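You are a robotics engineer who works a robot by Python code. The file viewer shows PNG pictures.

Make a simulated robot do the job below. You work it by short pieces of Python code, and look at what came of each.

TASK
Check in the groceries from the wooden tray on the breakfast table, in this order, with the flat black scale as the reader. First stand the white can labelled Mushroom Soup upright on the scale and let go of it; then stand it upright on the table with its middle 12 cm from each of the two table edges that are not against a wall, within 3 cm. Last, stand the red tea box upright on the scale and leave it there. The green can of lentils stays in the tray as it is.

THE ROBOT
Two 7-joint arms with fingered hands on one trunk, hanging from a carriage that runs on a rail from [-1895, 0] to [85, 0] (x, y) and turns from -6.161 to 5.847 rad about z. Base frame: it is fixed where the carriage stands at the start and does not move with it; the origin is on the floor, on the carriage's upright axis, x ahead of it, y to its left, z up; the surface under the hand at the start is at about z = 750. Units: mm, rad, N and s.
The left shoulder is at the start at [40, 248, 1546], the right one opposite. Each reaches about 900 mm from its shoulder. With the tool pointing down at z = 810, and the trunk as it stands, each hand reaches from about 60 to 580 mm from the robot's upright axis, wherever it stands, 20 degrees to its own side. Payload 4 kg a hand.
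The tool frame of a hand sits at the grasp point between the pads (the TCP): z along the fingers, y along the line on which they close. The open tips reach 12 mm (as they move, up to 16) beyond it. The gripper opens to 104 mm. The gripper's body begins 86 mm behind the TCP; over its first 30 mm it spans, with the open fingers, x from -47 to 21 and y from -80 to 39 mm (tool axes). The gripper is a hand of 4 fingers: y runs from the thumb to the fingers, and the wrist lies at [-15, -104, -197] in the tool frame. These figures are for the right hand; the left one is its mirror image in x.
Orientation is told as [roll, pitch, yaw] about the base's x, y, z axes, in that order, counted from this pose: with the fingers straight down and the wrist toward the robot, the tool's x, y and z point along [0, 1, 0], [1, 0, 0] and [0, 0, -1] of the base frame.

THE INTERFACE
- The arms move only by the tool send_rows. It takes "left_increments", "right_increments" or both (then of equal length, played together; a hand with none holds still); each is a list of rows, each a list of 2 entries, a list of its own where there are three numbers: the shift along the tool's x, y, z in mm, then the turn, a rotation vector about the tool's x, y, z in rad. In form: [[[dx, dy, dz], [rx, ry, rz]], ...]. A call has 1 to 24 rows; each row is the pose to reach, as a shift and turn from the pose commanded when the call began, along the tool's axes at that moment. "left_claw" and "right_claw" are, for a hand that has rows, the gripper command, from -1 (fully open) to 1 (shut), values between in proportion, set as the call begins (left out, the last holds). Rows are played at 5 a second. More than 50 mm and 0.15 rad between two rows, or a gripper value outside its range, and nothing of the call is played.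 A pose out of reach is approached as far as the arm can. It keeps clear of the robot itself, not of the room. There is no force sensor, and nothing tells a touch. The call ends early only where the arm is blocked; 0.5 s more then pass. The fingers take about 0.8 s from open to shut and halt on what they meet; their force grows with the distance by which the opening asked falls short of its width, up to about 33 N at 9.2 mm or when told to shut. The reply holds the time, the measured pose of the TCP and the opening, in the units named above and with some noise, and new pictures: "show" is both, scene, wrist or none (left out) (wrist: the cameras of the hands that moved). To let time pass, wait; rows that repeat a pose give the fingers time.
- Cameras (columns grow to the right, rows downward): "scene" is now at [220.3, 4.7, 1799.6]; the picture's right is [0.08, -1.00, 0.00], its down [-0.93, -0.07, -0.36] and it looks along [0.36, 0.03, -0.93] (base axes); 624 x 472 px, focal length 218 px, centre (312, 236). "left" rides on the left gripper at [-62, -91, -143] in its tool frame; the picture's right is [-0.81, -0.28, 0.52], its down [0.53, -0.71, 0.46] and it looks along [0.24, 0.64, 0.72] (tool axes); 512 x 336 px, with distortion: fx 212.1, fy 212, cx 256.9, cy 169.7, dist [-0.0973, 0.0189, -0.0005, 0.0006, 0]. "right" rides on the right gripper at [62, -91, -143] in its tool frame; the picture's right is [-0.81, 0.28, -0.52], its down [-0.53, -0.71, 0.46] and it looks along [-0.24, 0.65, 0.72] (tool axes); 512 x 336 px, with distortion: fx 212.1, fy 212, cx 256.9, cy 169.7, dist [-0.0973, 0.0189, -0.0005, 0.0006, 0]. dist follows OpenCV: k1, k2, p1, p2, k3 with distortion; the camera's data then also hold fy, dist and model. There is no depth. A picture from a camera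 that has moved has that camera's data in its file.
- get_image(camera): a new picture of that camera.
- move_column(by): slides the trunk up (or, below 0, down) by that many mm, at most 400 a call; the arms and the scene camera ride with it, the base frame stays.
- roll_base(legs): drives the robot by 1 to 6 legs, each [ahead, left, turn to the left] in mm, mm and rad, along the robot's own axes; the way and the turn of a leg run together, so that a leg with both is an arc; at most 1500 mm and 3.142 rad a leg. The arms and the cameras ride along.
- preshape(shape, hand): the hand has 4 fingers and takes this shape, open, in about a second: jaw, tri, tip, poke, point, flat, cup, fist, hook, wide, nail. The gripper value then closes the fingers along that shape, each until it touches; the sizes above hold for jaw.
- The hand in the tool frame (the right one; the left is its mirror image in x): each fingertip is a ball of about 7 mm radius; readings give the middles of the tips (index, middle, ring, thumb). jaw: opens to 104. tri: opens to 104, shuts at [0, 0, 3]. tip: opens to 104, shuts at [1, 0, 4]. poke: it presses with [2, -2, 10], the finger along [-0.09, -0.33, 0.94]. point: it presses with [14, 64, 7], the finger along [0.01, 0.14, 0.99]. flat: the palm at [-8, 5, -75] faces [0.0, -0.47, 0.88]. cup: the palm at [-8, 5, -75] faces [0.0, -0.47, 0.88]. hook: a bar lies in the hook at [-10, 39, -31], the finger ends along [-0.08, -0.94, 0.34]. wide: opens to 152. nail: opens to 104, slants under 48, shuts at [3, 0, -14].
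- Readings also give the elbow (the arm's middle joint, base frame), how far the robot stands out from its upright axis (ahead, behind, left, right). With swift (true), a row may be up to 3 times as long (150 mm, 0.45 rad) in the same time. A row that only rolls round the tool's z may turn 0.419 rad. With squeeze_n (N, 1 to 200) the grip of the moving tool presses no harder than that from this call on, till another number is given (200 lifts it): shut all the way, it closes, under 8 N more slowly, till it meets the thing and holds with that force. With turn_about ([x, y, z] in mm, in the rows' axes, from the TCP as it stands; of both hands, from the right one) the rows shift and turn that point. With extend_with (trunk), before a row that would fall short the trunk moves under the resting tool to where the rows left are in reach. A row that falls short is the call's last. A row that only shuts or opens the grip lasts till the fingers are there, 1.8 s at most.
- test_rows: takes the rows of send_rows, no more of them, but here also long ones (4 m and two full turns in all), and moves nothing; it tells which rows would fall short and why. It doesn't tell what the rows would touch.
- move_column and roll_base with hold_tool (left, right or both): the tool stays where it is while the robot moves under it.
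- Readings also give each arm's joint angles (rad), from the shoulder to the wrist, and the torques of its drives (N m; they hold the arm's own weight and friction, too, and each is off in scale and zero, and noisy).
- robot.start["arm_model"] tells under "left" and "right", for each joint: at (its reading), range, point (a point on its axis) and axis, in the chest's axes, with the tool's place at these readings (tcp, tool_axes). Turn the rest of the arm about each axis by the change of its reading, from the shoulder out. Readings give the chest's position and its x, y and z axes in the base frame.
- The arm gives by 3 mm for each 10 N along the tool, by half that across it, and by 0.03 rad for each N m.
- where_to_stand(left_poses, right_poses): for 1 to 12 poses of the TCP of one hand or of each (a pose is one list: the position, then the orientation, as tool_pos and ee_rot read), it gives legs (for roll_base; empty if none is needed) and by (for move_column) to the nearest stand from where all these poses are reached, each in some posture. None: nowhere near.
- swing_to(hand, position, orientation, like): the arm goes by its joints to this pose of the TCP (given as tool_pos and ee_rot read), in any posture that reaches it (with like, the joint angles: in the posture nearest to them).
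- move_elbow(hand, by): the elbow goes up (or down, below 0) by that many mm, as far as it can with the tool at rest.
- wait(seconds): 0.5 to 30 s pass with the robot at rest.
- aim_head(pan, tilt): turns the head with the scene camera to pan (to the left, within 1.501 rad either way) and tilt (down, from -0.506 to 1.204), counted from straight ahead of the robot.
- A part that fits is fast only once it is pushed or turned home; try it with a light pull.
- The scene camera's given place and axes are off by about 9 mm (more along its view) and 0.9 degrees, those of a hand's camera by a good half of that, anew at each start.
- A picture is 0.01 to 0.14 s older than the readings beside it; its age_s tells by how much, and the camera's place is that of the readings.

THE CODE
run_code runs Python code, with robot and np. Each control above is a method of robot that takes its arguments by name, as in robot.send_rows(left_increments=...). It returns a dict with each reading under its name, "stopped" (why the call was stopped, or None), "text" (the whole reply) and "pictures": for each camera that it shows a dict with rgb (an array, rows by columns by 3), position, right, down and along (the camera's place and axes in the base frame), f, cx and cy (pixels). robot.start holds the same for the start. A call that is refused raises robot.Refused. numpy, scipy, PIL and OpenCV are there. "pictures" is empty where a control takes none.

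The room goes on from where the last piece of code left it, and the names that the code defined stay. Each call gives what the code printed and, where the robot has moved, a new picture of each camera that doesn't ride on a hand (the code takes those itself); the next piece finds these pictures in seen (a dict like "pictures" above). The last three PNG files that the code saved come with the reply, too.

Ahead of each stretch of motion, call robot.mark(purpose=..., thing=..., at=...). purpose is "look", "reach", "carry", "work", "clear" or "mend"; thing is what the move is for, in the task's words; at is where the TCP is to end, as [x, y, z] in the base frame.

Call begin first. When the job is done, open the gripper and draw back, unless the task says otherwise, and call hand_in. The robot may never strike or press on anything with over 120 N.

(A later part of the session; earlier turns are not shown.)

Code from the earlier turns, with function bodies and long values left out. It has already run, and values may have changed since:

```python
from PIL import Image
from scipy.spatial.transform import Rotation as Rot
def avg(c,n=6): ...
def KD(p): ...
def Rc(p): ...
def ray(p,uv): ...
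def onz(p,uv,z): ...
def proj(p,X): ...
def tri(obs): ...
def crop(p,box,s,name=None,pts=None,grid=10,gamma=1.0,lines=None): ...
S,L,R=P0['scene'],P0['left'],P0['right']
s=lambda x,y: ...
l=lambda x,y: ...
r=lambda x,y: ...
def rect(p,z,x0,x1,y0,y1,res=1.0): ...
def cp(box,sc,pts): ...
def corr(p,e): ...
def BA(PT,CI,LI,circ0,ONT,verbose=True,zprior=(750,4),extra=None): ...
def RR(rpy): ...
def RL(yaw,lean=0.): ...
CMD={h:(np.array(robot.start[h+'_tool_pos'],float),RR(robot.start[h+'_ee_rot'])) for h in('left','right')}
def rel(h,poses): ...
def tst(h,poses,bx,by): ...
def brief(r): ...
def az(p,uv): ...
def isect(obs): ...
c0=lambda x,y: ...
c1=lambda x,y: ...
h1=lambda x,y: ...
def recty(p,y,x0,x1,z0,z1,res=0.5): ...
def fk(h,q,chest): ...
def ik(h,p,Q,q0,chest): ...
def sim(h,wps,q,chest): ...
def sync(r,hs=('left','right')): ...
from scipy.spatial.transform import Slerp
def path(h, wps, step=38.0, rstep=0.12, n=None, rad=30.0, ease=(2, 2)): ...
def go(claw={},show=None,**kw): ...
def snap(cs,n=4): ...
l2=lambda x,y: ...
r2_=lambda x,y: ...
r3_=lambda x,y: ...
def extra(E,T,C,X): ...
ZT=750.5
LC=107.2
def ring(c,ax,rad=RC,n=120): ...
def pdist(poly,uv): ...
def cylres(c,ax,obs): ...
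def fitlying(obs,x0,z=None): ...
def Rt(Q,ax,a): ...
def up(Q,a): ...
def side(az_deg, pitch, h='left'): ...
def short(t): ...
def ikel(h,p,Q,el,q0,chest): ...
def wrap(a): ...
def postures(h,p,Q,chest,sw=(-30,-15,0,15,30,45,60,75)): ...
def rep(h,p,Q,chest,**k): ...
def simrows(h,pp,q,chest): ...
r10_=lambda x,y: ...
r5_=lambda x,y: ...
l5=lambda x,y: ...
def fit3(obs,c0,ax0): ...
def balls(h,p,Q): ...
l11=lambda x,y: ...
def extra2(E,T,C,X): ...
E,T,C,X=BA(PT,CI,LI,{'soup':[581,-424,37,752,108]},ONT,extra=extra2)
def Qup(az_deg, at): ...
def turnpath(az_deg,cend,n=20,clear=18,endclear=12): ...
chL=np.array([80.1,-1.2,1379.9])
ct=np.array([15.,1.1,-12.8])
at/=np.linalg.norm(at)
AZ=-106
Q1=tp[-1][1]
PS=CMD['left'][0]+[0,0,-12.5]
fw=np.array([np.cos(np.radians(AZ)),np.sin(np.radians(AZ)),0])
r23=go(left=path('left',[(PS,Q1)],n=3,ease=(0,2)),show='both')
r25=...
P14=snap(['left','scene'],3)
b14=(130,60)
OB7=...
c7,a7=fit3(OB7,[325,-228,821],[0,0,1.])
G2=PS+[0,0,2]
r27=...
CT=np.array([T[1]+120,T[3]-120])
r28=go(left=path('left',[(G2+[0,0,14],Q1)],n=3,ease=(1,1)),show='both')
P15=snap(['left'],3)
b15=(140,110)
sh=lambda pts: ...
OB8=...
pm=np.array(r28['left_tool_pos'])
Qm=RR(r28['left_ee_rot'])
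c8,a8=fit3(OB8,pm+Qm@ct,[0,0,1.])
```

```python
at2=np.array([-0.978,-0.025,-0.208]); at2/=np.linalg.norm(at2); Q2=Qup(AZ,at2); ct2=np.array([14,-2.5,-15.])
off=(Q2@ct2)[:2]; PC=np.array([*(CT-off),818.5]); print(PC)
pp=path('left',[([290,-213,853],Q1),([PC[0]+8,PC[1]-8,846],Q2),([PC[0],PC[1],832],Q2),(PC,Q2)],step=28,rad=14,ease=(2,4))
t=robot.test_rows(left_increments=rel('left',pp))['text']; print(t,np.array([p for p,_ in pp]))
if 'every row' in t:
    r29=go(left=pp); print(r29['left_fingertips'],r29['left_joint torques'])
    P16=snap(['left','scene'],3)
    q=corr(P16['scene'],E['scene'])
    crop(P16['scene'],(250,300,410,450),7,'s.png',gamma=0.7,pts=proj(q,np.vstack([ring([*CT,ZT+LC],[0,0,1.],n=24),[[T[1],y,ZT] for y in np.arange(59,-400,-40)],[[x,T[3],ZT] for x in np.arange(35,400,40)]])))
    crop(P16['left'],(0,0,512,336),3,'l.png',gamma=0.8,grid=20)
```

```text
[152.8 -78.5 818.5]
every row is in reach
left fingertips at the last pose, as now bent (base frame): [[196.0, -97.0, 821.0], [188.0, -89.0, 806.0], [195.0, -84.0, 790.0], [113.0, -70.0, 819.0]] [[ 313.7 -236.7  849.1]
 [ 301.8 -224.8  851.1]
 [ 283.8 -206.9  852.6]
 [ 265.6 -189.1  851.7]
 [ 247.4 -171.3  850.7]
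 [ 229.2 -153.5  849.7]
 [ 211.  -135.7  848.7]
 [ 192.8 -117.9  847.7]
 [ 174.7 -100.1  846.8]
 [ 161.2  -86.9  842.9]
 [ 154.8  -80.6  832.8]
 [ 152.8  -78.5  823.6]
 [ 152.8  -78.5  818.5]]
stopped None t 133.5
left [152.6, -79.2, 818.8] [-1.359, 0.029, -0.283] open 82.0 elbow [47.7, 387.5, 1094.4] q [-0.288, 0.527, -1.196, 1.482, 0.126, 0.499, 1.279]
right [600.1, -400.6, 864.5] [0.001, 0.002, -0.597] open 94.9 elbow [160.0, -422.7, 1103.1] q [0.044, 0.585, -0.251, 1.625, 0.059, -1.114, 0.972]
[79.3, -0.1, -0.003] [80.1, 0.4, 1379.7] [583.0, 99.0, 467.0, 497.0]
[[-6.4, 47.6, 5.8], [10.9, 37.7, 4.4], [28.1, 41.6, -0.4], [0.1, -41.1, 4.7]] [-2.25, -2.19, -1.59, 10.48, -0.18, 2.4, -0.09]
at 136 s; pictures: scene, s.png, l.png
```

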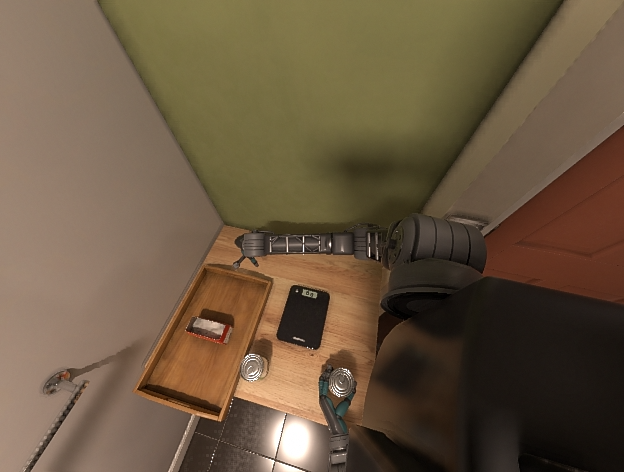

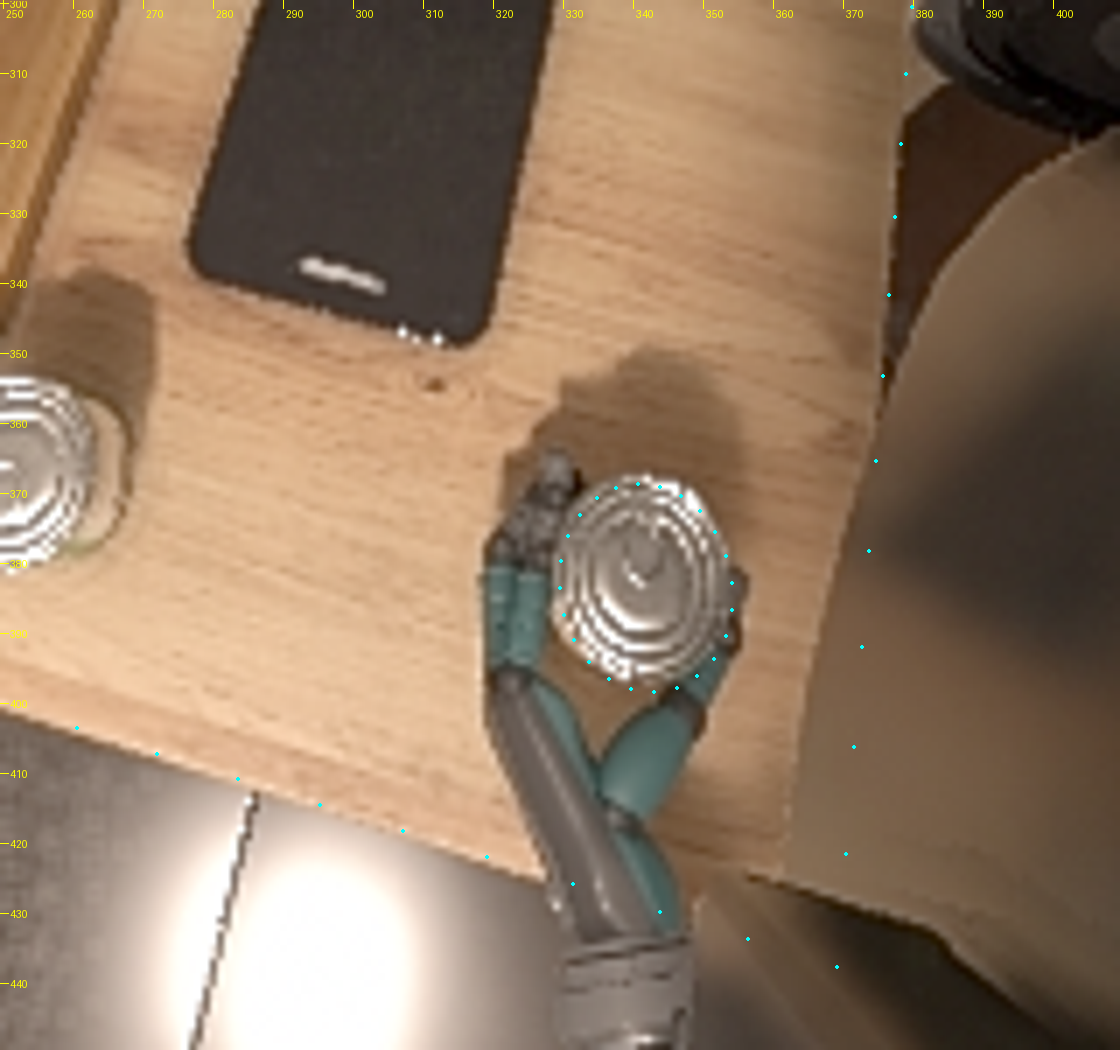

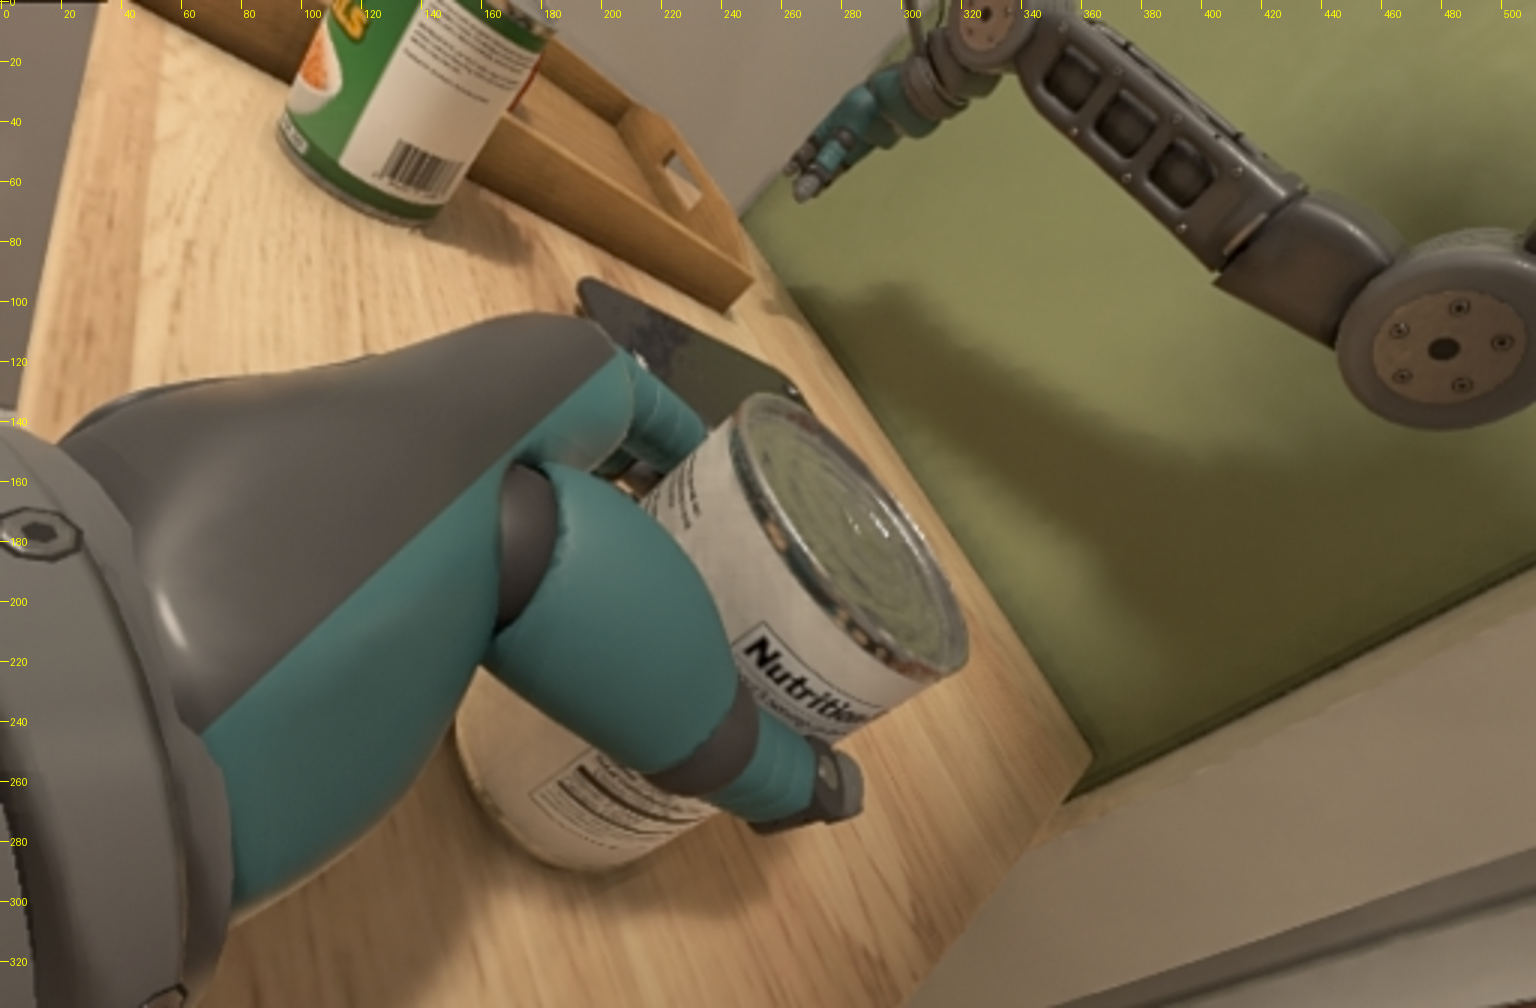

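```python
q=corr(P16['left'],E['left'])
print('near edge',[onz(q,(x/3,y/3),ZT)[:2] for x,y in [(905,1003),(1050,822),(1090,762)]],'left edge',[onz(q,(x/3,y/3),ZT)[:2] for x,y in [(94,3),(20,400)]])
print('torques loaded/now/free',r28['left_joint torques'],r29['left_joint torques'],r25['left_joint torques'],r23['left_joint torques'])
qs=corr(P16['scene'],E['scene']); lent=onz(qs,(250.3,367),ZT+108); print('lentil can',lent,'at start',onz(corr(L,E['left']),l(170,843)[1],ZT+108))
BOXT=np.array([X[k] for k in('box FL','box FR','box NR','box NL')]); BC=BOXT.mean(0); d=(BOXT[0]+BOXT[1]-BOXT[2]-BOXT[3]); byaw=np.arctan2(d[1],d[0]); print('box',BC,np.degrees(byaw))
def preview(h,pp,r,chest,obst):
    o=simrows(h,pp,r[h+'_joint angles'],chest)
    for (p,Q),(p_,el,d,q,e) in zip(pp,o):
        B=balls(h,p,Q); gaps=[]
        for (cx,cy,rad,top) in obst:
            g=1e9
            for a,ra in B:
                dr=max(np.hypot(a[0]-cx,a[1]-cy)-rad,0); dz=max(a[2]-top,0); g=min(g,np.hypot(dr,dz)-ra)
            gaps.append(round(g))
        print(p,el,q.round(2).tolist(),round(e,3),gaps)
QB=RL(-np.pi/2+byaw,0.3); GB=np.array([BC[0]-8,BC[1],803.]); preB=GB-QB[:,2]*88
Qmid=Slerp([0,1],Rot.from_matrix(np.array([Q2,QB])))
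wps=[(PC-fw*80+[0,0,15],Q2),([260,20,920],Qmid(0.25).as_matrix()),([450,-50,950],Qmid(0.65).as_matrix()),(preB+[-15,0,20],QB),(preB,QB)]
pp=path('left',wps,step=42,rad=35); print(len(pp))
preview('left',pp,r29,chL,[(CT[0],CT[1],38,858),(lent[0],lent[1],38,860)])
print(robot.test_rows(left_increments=rel('left',pp+[(GB,QB)]))['text'])
```

```text
near edge [array([  38.4, -155.5]), array([  35.7, -382.2]), array([  37.3, -549. ])] left edge [array([480.8,  60.9]), array([259.7,  60.1])]
torques loaded/now/free [3.68, -8.43, 0.85, 11.71, 0.12, 2.48, -0.05] [-2.25, -2.19, -1.59, 10.48, -0.18, 2.4, -0.09] [3.45, -6.13, 0.76, 7.92, -0.07, 1.51, -0.18] [2.31, -6.35, 0.45, 5.36, -0.21, -0.19, -0.24]
lentil can [442.5 -34.2 858.5] at start [437.6 -36.3 858.5]
box [ 646.2 -107.4  838.9] 0.6807191665283161
22
[156.4 -65.8 821. ] [  47.5  394.1 1098.2] [-0.29, 0.56, -1.19, 1.49, 0.13, 0.52, 1.28] 0.0 [-11, 156]
[163.8 -40.2 826. ] [  52.3  413.8 1108.1] [-0.29, 0.62, -1.18, 1.53, 0.14, 0.54, 1.31] 0.0 [4, 147]
[176.7  -9.3 836.2] [  60.   438.3 1122.9] [-0.28, 0.71, -1.17, 1.6, 0.15, 0.55, 1.34] 0.0 [25, 135]
[194.3   3.3 853.3] [  74.3  460.1 1137.4] [-0.24, 0.8, -1.17, 1.71, 0.12, 0.47, 1.33] 0.0 [36, 119]
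[213.9   8.3 873.2] [  91.4  476.9 1150.5] [-0.17, 0.87, -1.18, 1.83, 0.07, 0.38, 1.33] 0.0 [46, 101]
[233.5  13.3 893.1] [ 112.   491.8 1164.7] [-0.09, 0.94, -1.21, 1.93, 0.03, 0.29, 1.35] 0.0 [63, 89]
[253.8  17.  911.7] [ 137.1  503.4 1179.3] [0.04, 1.0, -1.28, 2.01, -0.03, 0.2, 1.39] 0.0 [84, 82]
[277.9  13.2 922.5] [ 170.7  506.1 1188.5] [0.23, 1.01, -1.41, 2.05, -0.09, 0.13, 1.45] 0.0 [100, 73]
[305.1   3.4 927.1] [ 212.3  500.  1196.1] [0.46, 0.98, -1.57, 2.06, -0.13, 0.06, 1.51] 0.0 [114, 64]
[332.4  -6.7 931.4] [ 256.1  489.3 1209.3] [0.7, 0.93, -1.73, 2.05, -0.14, -0.0, 1.54] 0.0 [132, 62]
[359.7 -16.7 935.7] [ 298.2  473.9 1228. ] [0.9, 0.86, -1.87, 2.02, -0.12, -0.05, 1.56] 0.0 [154, 67]
[387.1 -26.8 940.1] [ 336.3  454.  1250.7] [1.08, 0.77, -1.99, 1.99, -0.09, -0.08, 1.56] 0.0 [178, 73]
[414.4 -36.9 944.4] [ 369.   430.2 1276.3] [1.23, 0.68, -2.08, 1.95, -0.06, -0.1, 1.56] 0.0 [203, 67]
[441.4 -46.9 947.5] [ 395.5  403.2 1302. ] [1.35, 0.58, -2.16, 1.9, -0.03, -0.11, 1.56] 0.0 [230, 65]
[466.9 -56.6 944.9] [ 414.7  374.  1322. ] [1.44, 0.48, -2.22, 1.83, -0.01, -0.11, 1.55] 0.0 [254, 64]
[491.1 -66.  938. ] [ 428.4  343.5 1336.2] [1.49, 0.37, -2.26, 1.75, -0.01, -0.1, 1.53] 0.0 [276, 59]
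[515.3 -75.5 931. ] [ 437.9  312.2 1347.8] [1.54, 0.27, -2.31, 1.66, -0.0, -0.09, 1.52] 0.0 [294, 58]
[539.5 -84.9 923.9] [ 443.5  280.5 1356.5] [1.57, 0.17, -2.36, 1.57, -0.0, -0.07, 1.51] 0.0 [301, 65]
[563.7 -94.4 916.8] [ 445.5  249.  1361.6] [1.58, 0.07, -2.41, 1.47, -0.01, -0.05, 1.49] 0.0 [309, 79]
[ 588.  -103.1  907.9] [ 444.2  218.7 1360.8] [1.59, -0.03, -2.47, 1.36, -0.01, -0.03, 1.48] 0.0 [318, 97]
[ 604.1 -107.4  897.8] [ 442.   204.9 1350.4] [1.55, -0.07, -2.49, 1.26, -0.02, 0.01, 1.47] 0.0 [324, 108]
[ 612.2 -107.4  887.1] [ 440.1  202.6 1336.8] [1.51, -0.08, -2.48, 1.2, -0.03, 0.04, 1.46] 0.0 [326, 112]
every row is in reach
left fingertips at the last pose, as now bent (base frame): [[636.0, -158.0, 795.0], [650.0, -146.0, 802.0], [665.0, -152.0, 810.0], [640.0, -68.0, 797.0]]
at 139 s; pictures: scene
```

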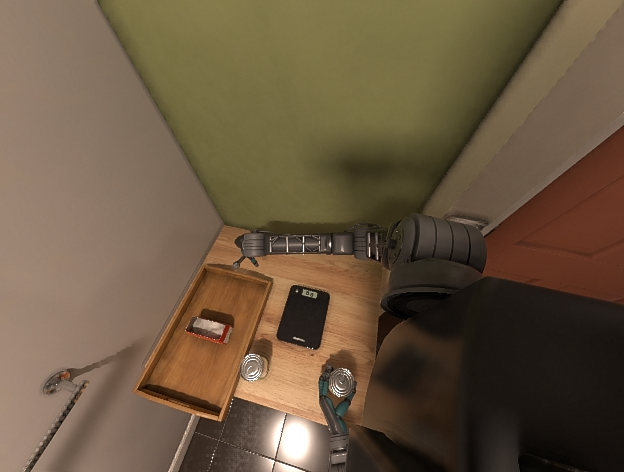

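```python
PC2=PC+[0.5,0.5,-3.5]
r30=go(left=[(PC2,Q2)]); print(r30['left_joint torques'])
robot.mark(purpose='clear',thing='white can labelled Mushroom Soup',at=(PC2-fw*80+[0,0,15]).round().tolist())
r31=go(left=[CMD['left']]*2,claw={'left':-1},show='wrist'); print(r31['left_fingertips'],r31['left_joint torques'])
crop(r31['pictures']['left'],(130,90,390,336),4,'l.png',gamma=0.8,grid=20)
for ln in (0.2,0.3,0.45):
    print('lean',ln); rep('left',GB,RL(-np.pi/2,ln),chL,sw=(0,30,60,90)); rep('left',[330,-235,815],RL(-np.pi/2,ln),chL,sw=(0,30,60,90))
```

```text
stopped None t 141.5
left [155.0, -77.3, 818.0] [-1.362, 0.026, -0.283] open 82.0 elbow [50.3, 385.3, 1091.0] q [-0.283, 0.524, -1.197, 1.468, 0.124, 0.511, 1.281]
right [600.0, -400.6, 864.4] [0.001, 0.004, -0.597] open 94.9 elbow [162.5, -420.2, 1105.8] q [0.044, 0.585, -0.251, 1.625, 0.059, -1.114, 0.972]
[79.3, -0.1, -0.003] [80.0, 0.4, 1379.9] [583.0, 98.0, 466.0, 497.0]
[-2.58, -1.21, -0.8, 7.1, -0.09, 0.83, -0.2]
stopped None t 143.3
left [153.2, -78.1, 814.9] [-1.357, 0.03, -0.283] open 101.8 elbow [50.3, 385.3, 1091.0] q [-0.283, 0.524, -1.197, 1.468, 0.126, 0.506, 1.281]
right [600.2, -400.7, 864.5] [0.001, 0.002, -0.597] open 94.9 elbow [160.9, -421.9, 1105.9] q [0.044, 0.585, -0.251, 1.625, 0.059, -1.114, 0.972]
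[79.3, -0.1, -0.003] [80.1, 0.3, 1379.7] [583.0, 98.0, 466.0, 497.0]
[[-6.1, 59.1, 2.8], [10.9, 58.8, 3.5], [27.6, 59.5, -0.1], [-1.9, -59.9, 1.9]] [-2.51, -1.22, -1.38, 7.46, -0.23, 1.39, -0.2]
lean 0.2
  dist 672
    0 [ 327.  127. 1158.] [0.65, -0.37, -0.1, 0.47, 0.45, -0.87, -1.61] 
    30 [ 338.  150. 1158.] [0.69, -0.25, -0.59, 0.47, 0.88, -0.8, -1.49] 
    60 [ 354.  167. 1168.] [0.79, -0.17, -1.08, 0.47, 1.33, -0.69, -1.41] 
    90 [ 371.  173. 1186.] [0.91, -0.14, -1.57, 0.47, 1.85, -0.57, -1.42] 
  dist 559
    0 [  36.   69. 1120.] [-0.41, -0.53, -0.55, 1.39, -0.1, -0.88, -1.33] 
    30 [  88.  140. 1074.] [-0.17, -0.26, -0.85, 1.39, 0.05, -0.89, -0.91] 
    60 [ 172.  192. 1063.] [0.13, -0.08, -1.19, 1.39, 0.19, -0.85, -0.49] 
    90 [ 266.  211. 1090.] [0.47, -0.02, -1.57, 1.39, 0.31, -0.76, -0.06] 
lean 0.3
  dist 659
    0 [ 297.  127. 1133.] [0.52, -0.36, -0.14, 0.66, 0.42, -0.85, -1.63] 
    30 [ 315.  165. 1132.] [0.59, -0.2, -0.61, 0.66, 0.79, -0.76, -1.45] 
    60 [ 342.  192. 1148.] [0.72, -0.09, -1.09, 0.66, 1.18, -0.62, -1.31] 
    90 [ 371.  202. 1177.] [0.89, -0.04, -1.57, 0.66, 1.63, -0.46, -1.26] 
  dist 555
    0 [  20.   69. 1126.] [-0.47, -0.53, -0.56, 1.41, -0.14, -0.77, -1.39] 
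    30 [  71.  141. 1076.] [-0.23, -0.26, -0.85, 1.41, -0.05, -0.8, -0.93] 
    60 [ 156.  193. 1060.] [0.08, -0.08, -1.19, 1.41, 0.05, -0.81, -0.48] 
    90 [ 252.  212. 1084.] [0.42, -0.01, -1.57, 1.41, 0.14, -0.78, -0.03] 
lean 0.45
  dist 645
    0 [ 263.  128. 1112.] [0.39, -0.36, -0.17, 0.82, 0.4, -0.76, -1.71] 
    30 [ 288.  176. 1110.] [0.48, -0.16, -0.63, 0.82, 0.69, -0.66, -1.45] 
    60 [ 325.  212. 1129.] [0.64, -0.02, -1.09, 0.82, 0.97, -0.51, -1.21] 
    90 [ 364.  225. 1165.] [0.85, 0.03, -1.57, 0.82, 1.26, -0.33, -0.99] 
  dist 554
    0 [   0.   69. 1134.] [-0.55, -0.53, -0.56, 1.42, -0.18, -0.6, -1.49] 
    30 [  48.  141. 1080.] [-0.3, -0.26, -0.86, 1.42, -0.21, -0.67, -0.95] 
    60 [ 132.  194. 1059.] [0.0, -0.08, -1.2, 1.42, -0.18, -0.73, -0.45] 
    90 [ 230.  213. 1075.] [0.35, -0.01, -1.57, 1.42, -0.12, -0.78, 0.02]
at 144 s; pictures: scene, l.png
```

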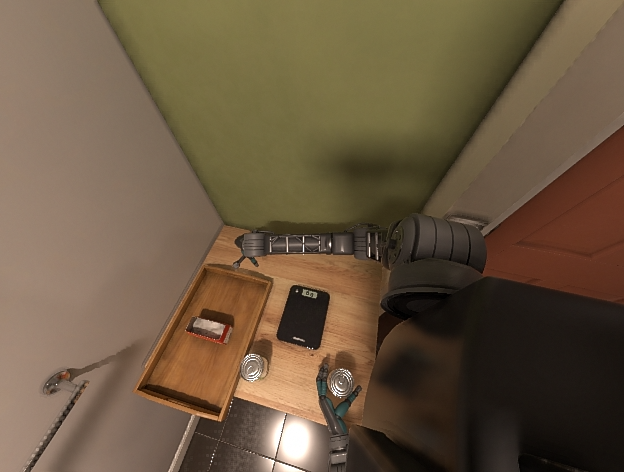

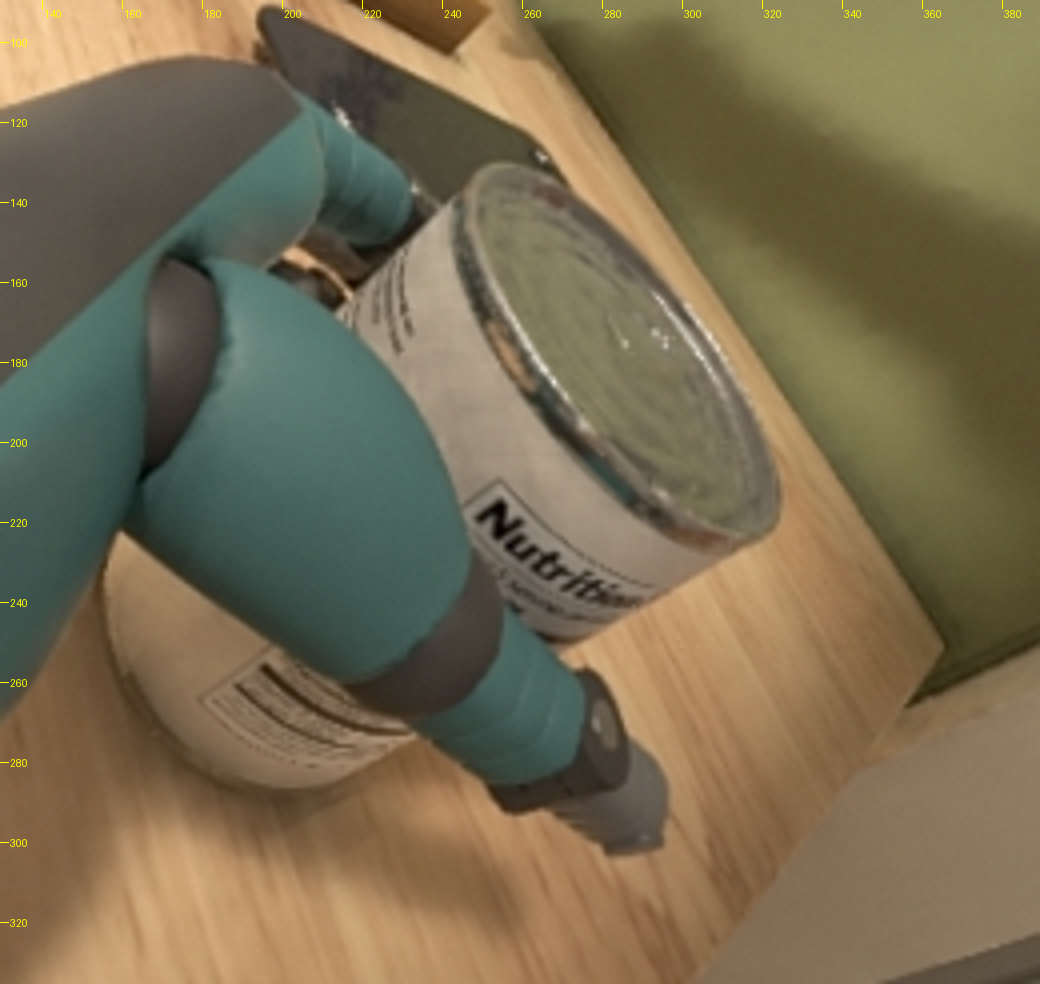

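```python
Lq=corr(L,E['left'])
def onx(p,uv,x): d=ray(p,uv); return p['position']+d*(x-p['position'][0])/d[0]
print('right side',[onx(Lq,l(*u)[1],580)[1:] for u in [(245,480),(262,495),(285,528),(296,550),(304,572)]]); print('left side',[onx(Lq,l(*u)[1],580)[1:] for u in [(162,537),(168,565),(182,595),(210,635)]])
QB=RL(-np.pi/2+byaw,0.3); GB=np.array([BC[0]-8,BC[1],799.]); preB=GB-QB[:,2]*85
Qmid=Slerp([0,1],Rot.from_matrix(np.array([Q2,QB])))
wps=[(PC2-fw*85+[0,0,15],Q2),([265,15,910],Qmid(0.25).as_matrix()),([450,-50,935],Qmid(0.65).as_matrix()),(preB+[-22,0,22],QB),(preB,QB)]
pp=path('left',wps,step=46,rstep=0.13,rad=35); print(len(pp))
preview('left',pp,r31,chL,[(CT[0],CT[1],38,858),(440,-35,38,860)])
t=robot.test_rows(left_increments=rel('left',pp+[(GB,QB)]))['text']; print(t)
for psi in (-90,-70,-50):
    QP=Rot.from_rotvec([0,0,np.radians(psi+90)]).as_matrix()@QB
    print(psi,short(robot.test_rows(left_increments=rel('left',pp[1::2]+[(preB,QB),(GB,QB),(GB+[0,0,70],QB),([340,-232,850],QP),([325,-235,807],QP),([310,-230,900],QP)]))['text']))
```

```text
right side [array([-131.6,  842.5]), array([-135.1,  828.3]), array([-137.4,  800.2]), array([-137.2,  781.6]), array([-135.7,  763.1])]
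left side [array([-87.5, 841.8]), array([-82.2, 824. ]), array([-79.1, 800.3]), array([-78.3, 760.8])]
21
[157.2 -64.2 817.5] [  49.   393.1 1097.3] [-0.29, 0.55, -1.19, 1.48, 0.13, 0.53, 1.29] 0.0 [-9, 153]
[165.1 -36.7 822.6] [  54.2  414.1 1107.9] [-0.28, 0.63, -1.18, 1.52, 0.14, 0.55, 1.31] 0.0 [6, 143]
[179.2  -3.9 832.8] [  62.6  439.7 1123.3] [-0.27, 0.72, -1.17, 1.58, 0.15, 0.57, 1.35] 0.0 [29, 131]
[198.9   6.5 850.1] [  78.3  460.7 1137.3] [-0.22, 0.8, -1.18, 1.7, 0.11, 0.48, 1.34] 0.0 [39, 113]
[220.5   9.3 869.7] [  97.2  476.4 1149.4] [-0.15, 0.87, -1.19, 1.81, 0.06, 0.37, 1.34] 0.0 [48, 92]
[242.2  12.1 889.3] [ 120.3  490.  1162.5] [-0.05, 0.93, -1.24, 1.91, 0.01, 0.28, 1.37] 0.0 [64, 77]
[265.1  12.5 906. ] [ 149.5  499.  1175.1] [0.11, 0.98, -1.32, 1.99, -0.05, 0.19, 1.42] 0.0 [83, 68]
[291.8   5.6 913.6] [ 187.8  497.8 1182.9] [0.31, 0.97, -1.46, 2.01, -0.11, 0.11, 1.48] 0.0 [99, 56]
[320.2  -4.4 917.5] [ 231.8  489.7 1193. ] [0.55, 0.93, -1.63, 2.01, -0.15, 0.04, 1.53] 0.0 [117, 49]
[348.5 -14.3 921.3] [ 276.3  476.7 1209.2] [0.77, 0.87, -1.78, 1.99, -0.15, -0.01, 1.55] 0.0 [138, 51]
[376.9 -24.3 925.1] [ 318.1  458.6 1230.5] [0.97, 0.8, -1.92, 1.96, -0.13, -0.05, 1.57] 0.0 [163, 57]
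[405.2 -34.3 929. ] [ 354.8  436.  1255.5] [1.13, 0.7, -2.03, 1.93, -0.11, -0.08, 1.57] 0.0 [189, 57]
[433.5 -44.2 932.6] [ 385.3  409.4 1282.2] [1.27, 0.6, -2.12, 1.88, -0.08, -0.1, 1.57] 0.0 [217, 51]
[460.2 -54.2 932.1] [ 408.3  379.8 1305.2] [1.38, 0.5, -2.19, 1.81, -0.06, -0.1, 1.56] 0.0 [243, 51]
[485.1 -64.3 926.8] [ 424.5  348.3 1322.3] [1.45, 0.39, -2.25, 1.74, -0.05, -0.1, 1.55] 0.0 [267, 48]
[509.9 -74.4 921.1] [ 435.8  315.5 1336.6] [1.5, 0.28, -2.3, 1.65, -0.04, -0.09, 1.54] 0.0 [285, 47]
[534.6 -84.4 915.3] [ 442.6  282.2 1348. ] [1.54, 0.18, -2.36, 1.56, -0.04, -0.08, 1.52] 0.0 [293, 56]
[559.3 -94.5 909.6] [ 445.1  248.8 1355.7] [1.57, 0.07, -2.41, 1.47, -0.04, -0.06, 1.51] 0.0 [301, 73]
[ 584.6 -103.6  901.6] [ 443.8  216.8 1356.6] [1.57, -0.03, -2.47, 1.36, -0.04, -0.04, 1.5] 0.0 [311, 93]
[ 602.8 -107.4  890.5] [ 441.2  204.7 1343.5] [1.53, -0.07, -2.48, 1.25, -0.05, 0.0, 1.48] 0.0 [320, 107]
[ 613.1 -107.4  880.2] [ 438.9  202.  1329.4] [1.49, -0.08, -2.48, 1.17, -0.06, 0.04, 1.47] 0.0 [324, 113]
every row is in reach
left fingertips at the last pose, as now bent (base frame): [[634.0, -168.0, 794.0], [650.0, -168.0, 798.0], [665.0, -168.0, 807.0], [638.0, -49.0, 796.0]]
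-90 OK
-70 OK
-50 OK
at 147 s; pictures: scene
```

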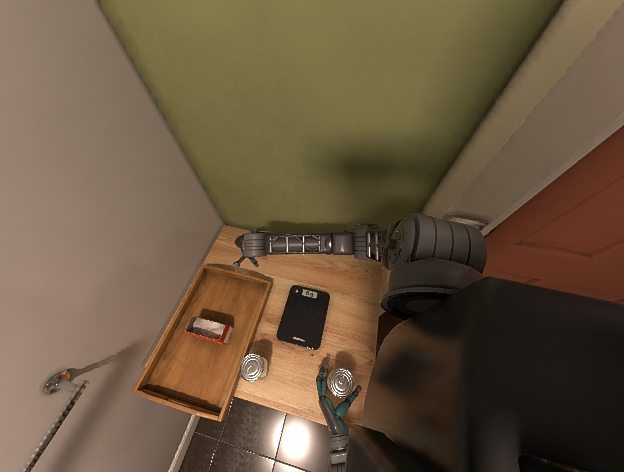

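```python
robot.mark(purpose='reach',thing='red tea box',at=GB.round().tolist())
r32=go(left=pp); print(r32['left_fingertips'])
P17=snap(['left','scene','right'],3)
q=corr(P17['left'],E['left'])
crop(P17['left'],(150,100,430,336),5,'l.png',pts=proj(q,[X[k] for k in X if k.startswith('box')]),gamma=0.75)
crop(P17['scene'],(170,260,400,450),5,'s.png',gamma=0.8,grid=20)
```

```text
stopped None t 152.0
left [615.0, -108.1, 879.8] [0.298, -0.003, -1.568] open 101.8 elbow [435.7, 198.3, 1330.2] q [1.491, -0.094, -2.487, 1.155, 0.049, 0.054, 1.37]
right [600.2, -400.8, 864.6] [0.001, 0.002, -0.597] open 94.9 elbow [160.9, -421.9, 1105.9] q [0.044, 0.585, -0.251, 1.625, 0.059, -1.114, 0.972]
[79.3, -0.1, -0.003] [80.1, 0.3, 1379.8] [583.0, 94.0, 311.0, 497.0]
[[-6.1, 59.1, 2.8], [10.9, 58.8, 3.5], [27.6, 59.5, -0.1], [-1.9, -59.9, 1.9]]
at 156 s; pictures: scene, l.png, s.png
```

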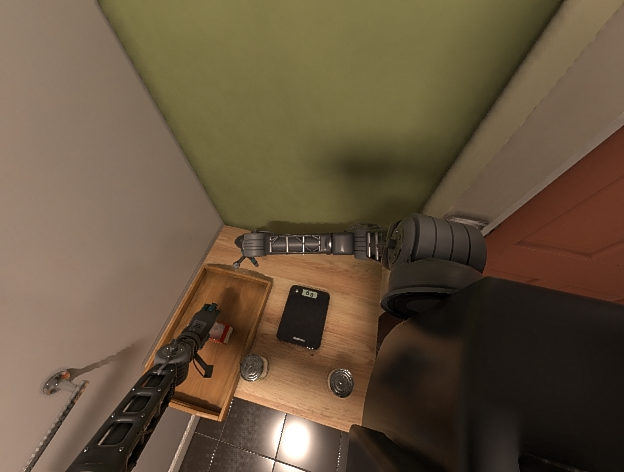

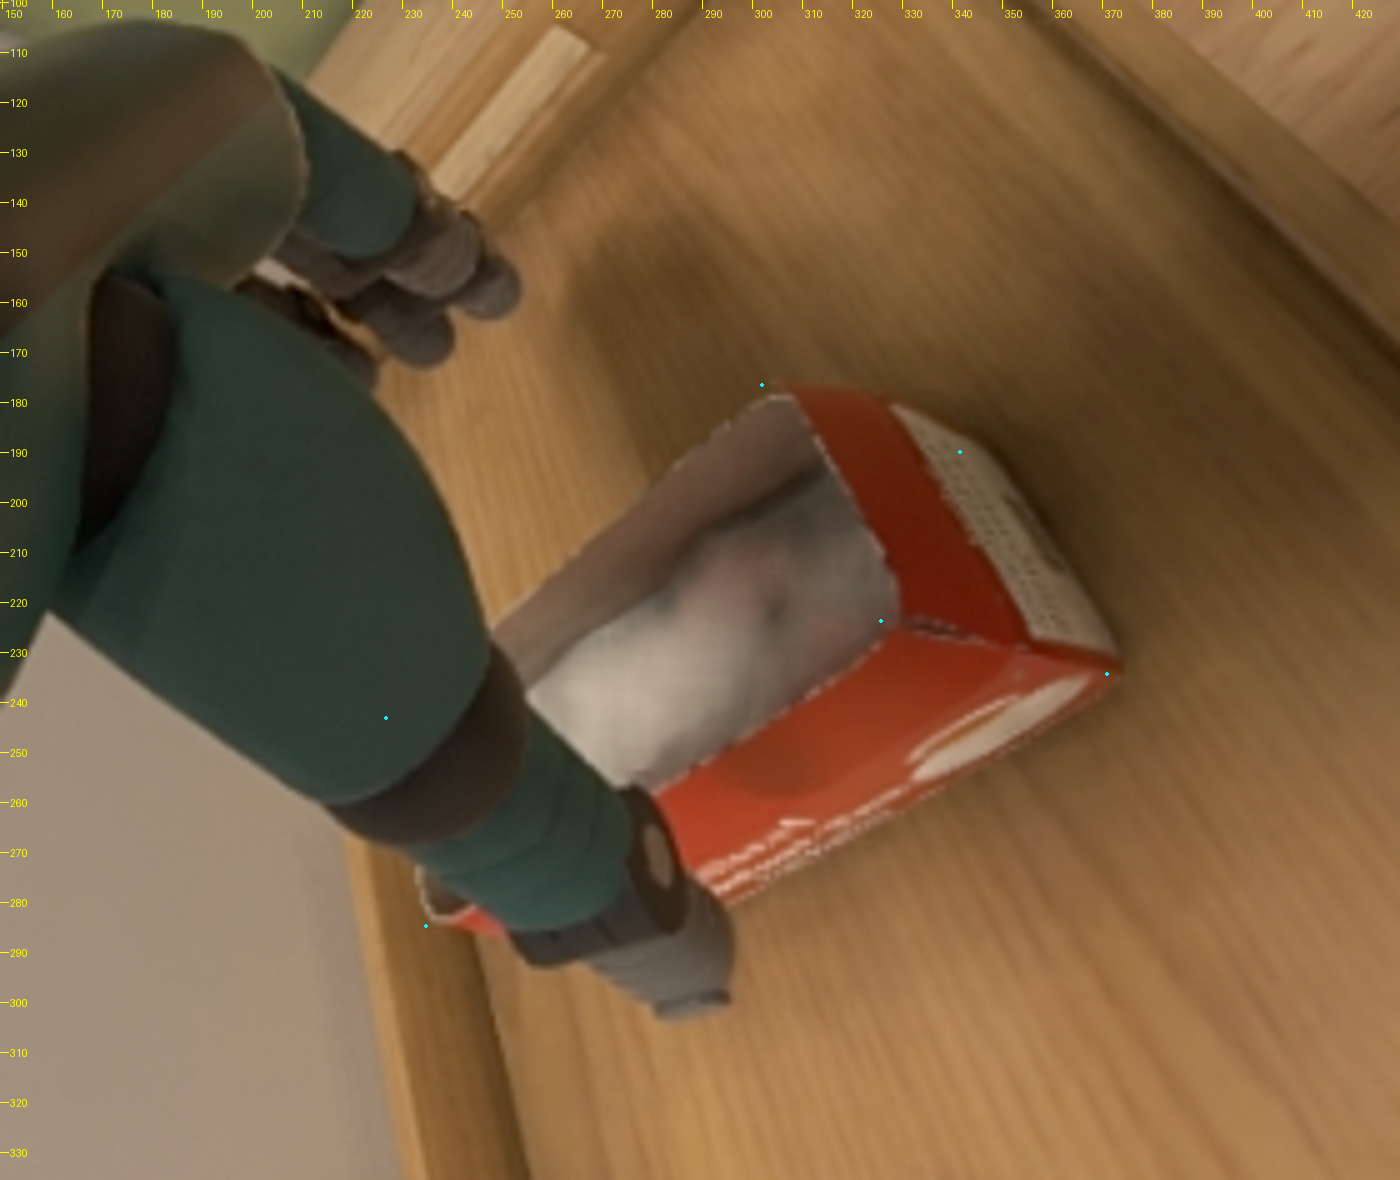

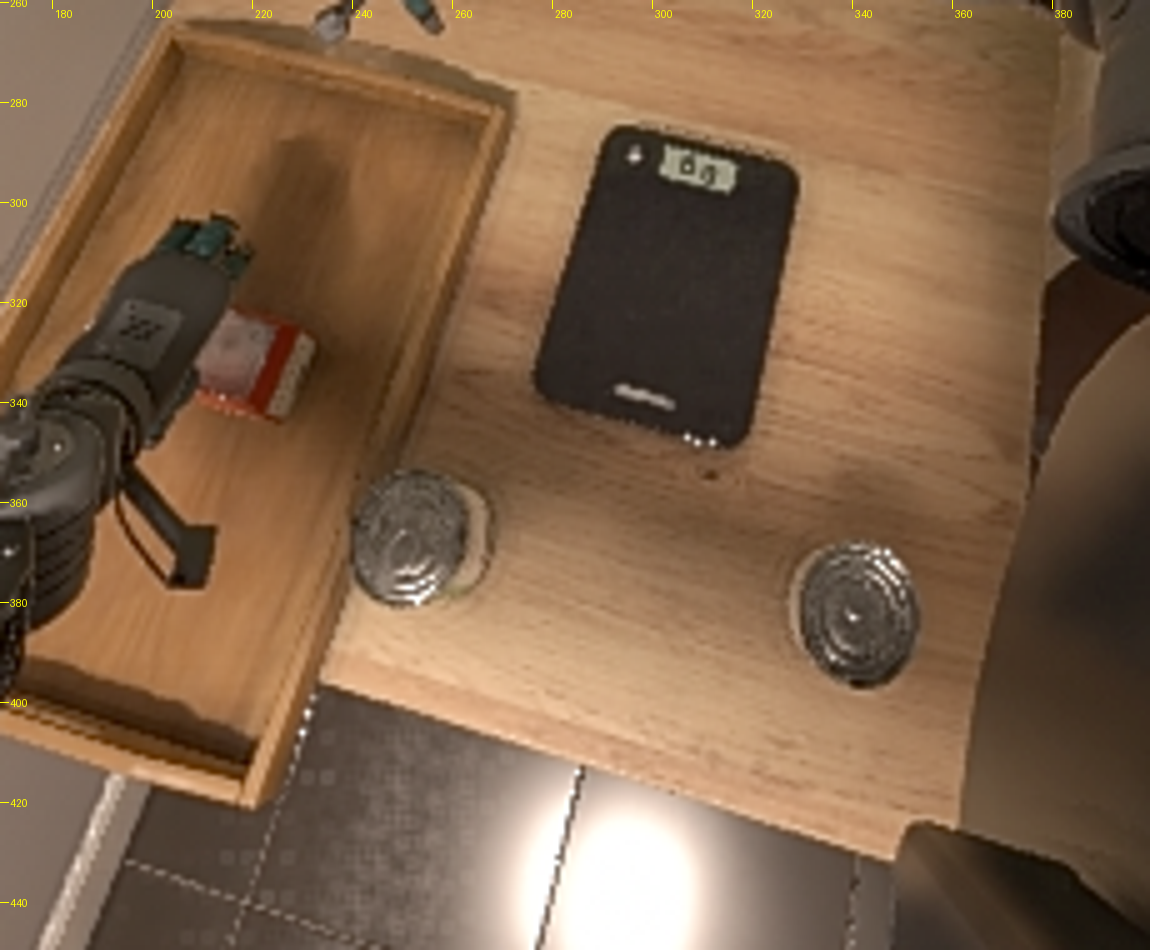

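```python
GB=np.array([638.,-107.4,799.])
r33=go(left=path('left',[(GB,QB)],step=24,ease=(1,2)),show='wrist')
if r33['stopped'] is None:
    r34=go(left=[CMD['left']]*4,claw={'left':1},squeeze_n=15,show='wrist'); print(r34['left_fingertips'])
    Image.fromarray(np.hstack([np.array(crop(p,(130,90,390,336),4,gamma=0.75,grid=20)) for p in (r33['pictures']['left'],r34['pictures']['left'])])).save('a.png')
    f=np.array(r34['left_fingertips'])
    if f[3,1]>-40 and np.sort(f[:3,1])[1]<42 and f[3,1]<-22:
        robot.mark(purpose='carry',thing='red tea box, onto the scale',at=[322,-235,807])
        r35=go(left=path('left',[(GB+[0,0,16],QB)],n=3,ease=(1,1)),show='wrist'); print(r35['left_fingertips'])
        Image.fromarray(np.hstack([np.array(crop(p,(130,90,390,336),4,gamma=0.75,grid=20)) for p in (r35['pictures']['left'],avg('left',3))])).save('b.png')
```

```text
stopped None t 160.0
left [640.1, -109.5, 797.9] [0.3, -0.003, -1.568] open 101.8 elbow [395.1, 176.4, 1221.7] q [1.115, -0.154, -2.29, 0.621, -0.374, 0.276, 1.475]
right [600.3, -400.9, 864.6] [0.001, 0.002, -0.597] open 94.9 elbow [160.9, -421.9, 1105.9] q [0.044, 0.586, -0.25, 1.627, 0.059, -1.115, 0.97]
[79.3, -0.1, -0.003] [80.2, 0.2, 1379.2] [595.0, 94.0, 313.0, 497.0]
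stopped None t 162.8
left [639.7, -109.5, 797.6] [0.3, -0.003, -1.568] open 58.7 elbow [395.1, 176.4, 1221.7] q [1.115, -0.154, -2.292, 0.623, -0.374, 0.274, 1.475]
right [600.2, -400.7, 864.6] [0.001, 0.002, -0.597] open 94.9 elbow [160.9, -421.9, 1105.9] q [0.044, 0.586, -0.25, 1.627, 0.059, -1.115, 0.97]
[79.3, -0.1, -0.003] [80.1, 0.3, 1379.2] [594.0, 94.0, 313.0, 497.0]
[[-6.1, 35.5, 4.0], [10.6, 35.1, 4.0], [28.1, 35.3, -0.4], [0.7, -40.1, 3.1]]
at 163 s; pictures: scene
```

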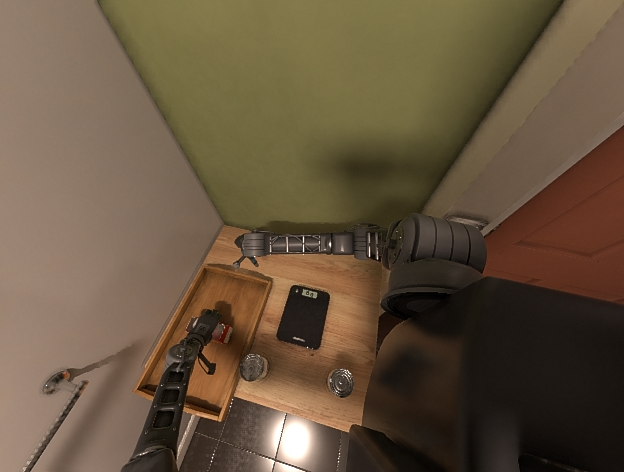

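```python
P18=snap(['left','right'],4)
Image.fromarray(np.hstack([np.array(crop(p,(130,90,390,336),4,gamma=0.7,grid=20)) for p in (r33['pictures']['left'],P18['left'])])).save('c.png')
crop(P18['right'],(0,0,512,336),2,'r.png',gamma=0.7,grid=0)
```

```text
at 168 s; pictures: r.png
```

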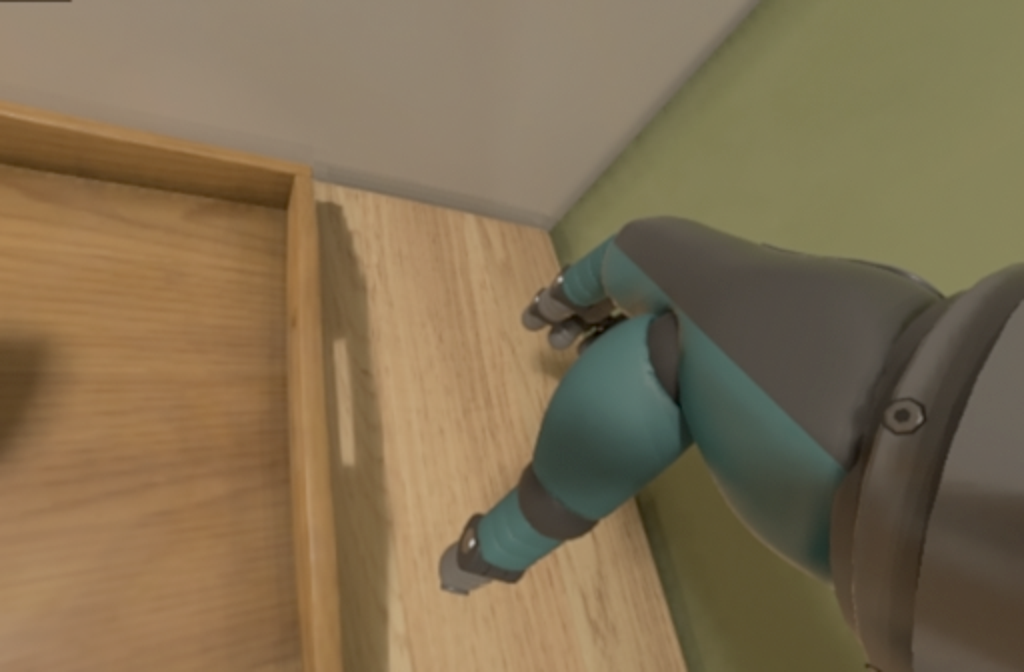

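View /workdir/runs/start0/c.png

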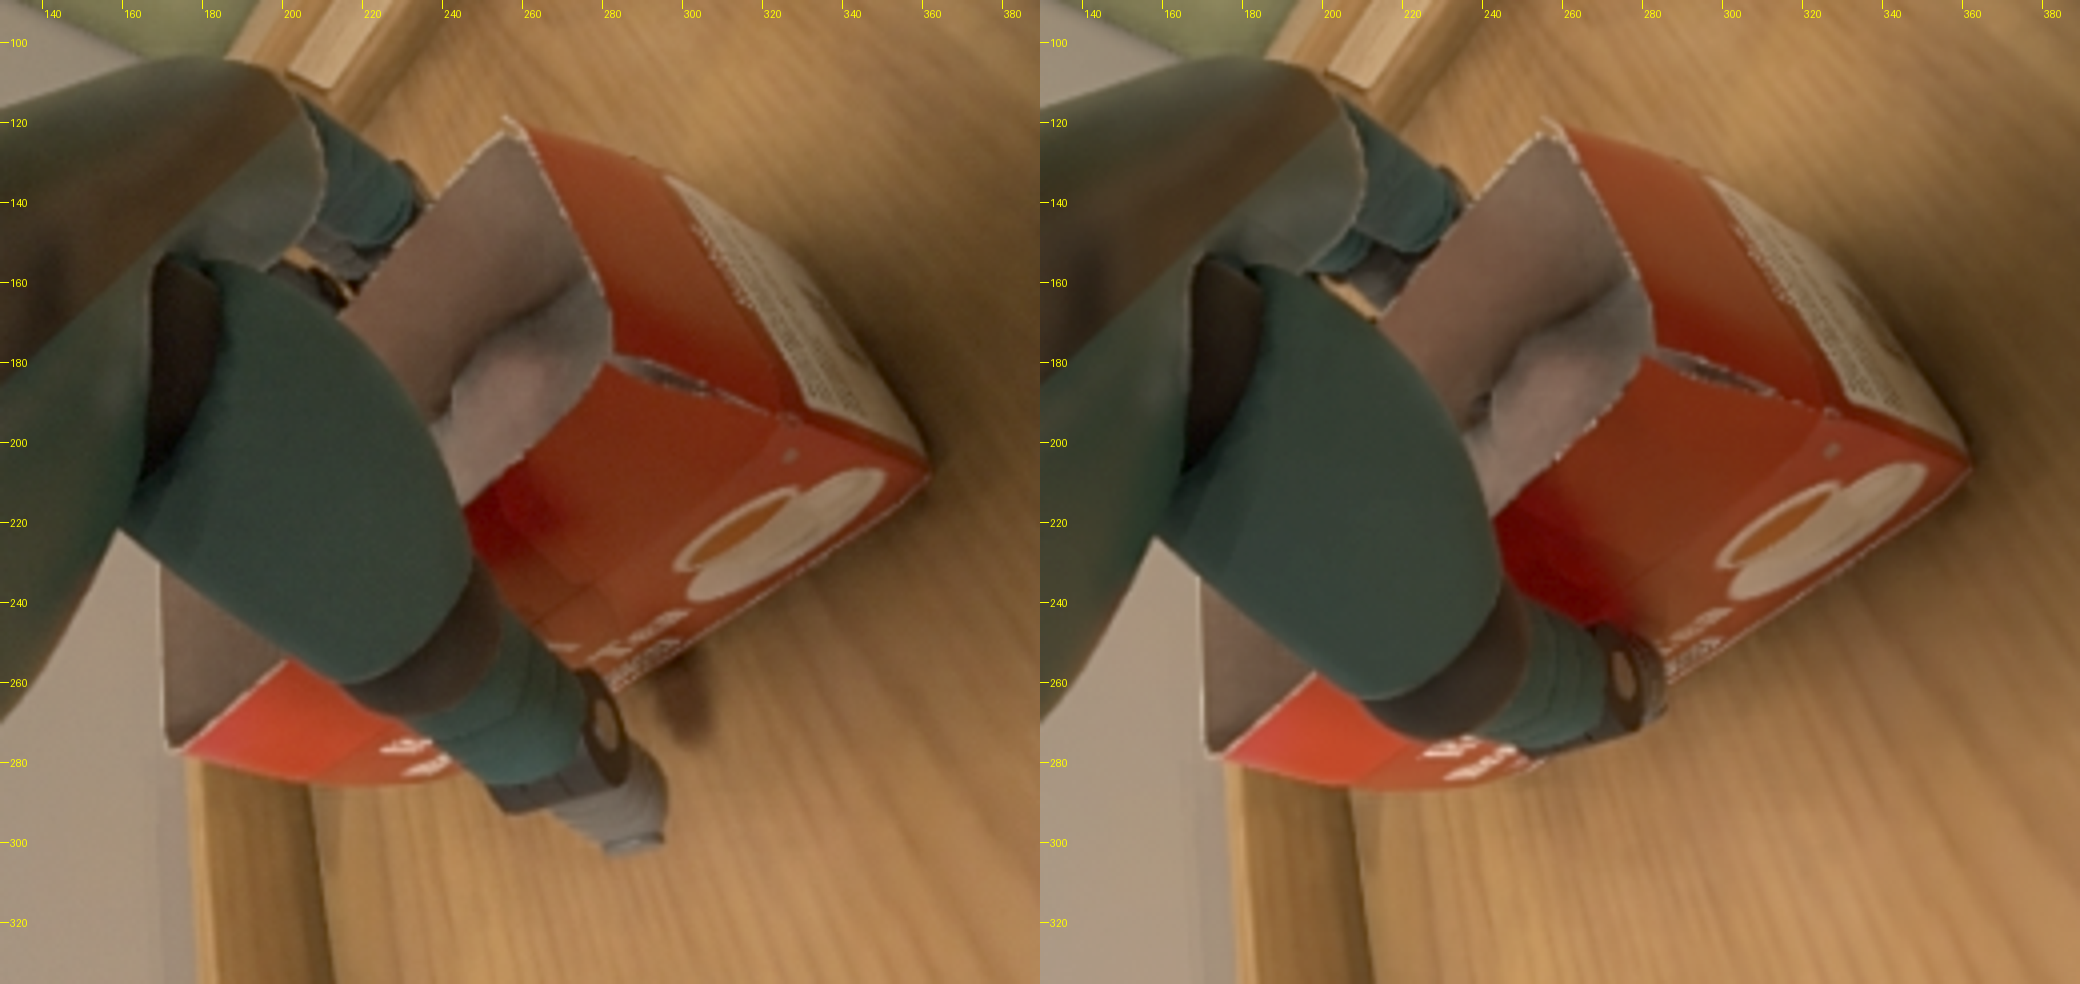

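```python
robot.mark(purpose='carry',thing='red tea box, onto the scale',at=[322,-235,807])
r35=go(left=path('left',[(GB+[-2,0,18],QB)],n=3,ease=(1,1)),show='wrist'); print(r35['left_fingertips'])
P19=snap(['left'],3)
Image.fromarray(np.hstack([np.array(crop(p,(130,90,390,336),3,gamma=0.7,grid=20)) for p in (r35['pictures']['left'],P19['left'])])).save('d.png')
```

```text
stopped None t 169.7
left [636.1, -109.0, 815.7] [0.3, -0.004, -1.566] open 58.0 elbow [409.4, 189.6, 1238.2] q [1.189, -0.11, -2.297, 0.764, -0.473, 0.222, 1.607]
right [600.2, -400.8, 864.6] [0.001, 0.002, -0.597] open 94.9 elbow [160.9, -421.9, 1105.9] q [0.044, 0.586, -0.25, 1.627, 0.059, -1.114, 0.97]
[79.3, -0.1, -0.003] [80.1, 0.3, 1379.4] [592.0, 94.0, 311.0, 497.0]
[[-6.1, 35.5, 4.0], [10.6, 35.1, 4.0], [28.1, 35.4, 0.9], [0.7, -40.1, 3.1]]
at 171 s; pictures: scene, d.png
```

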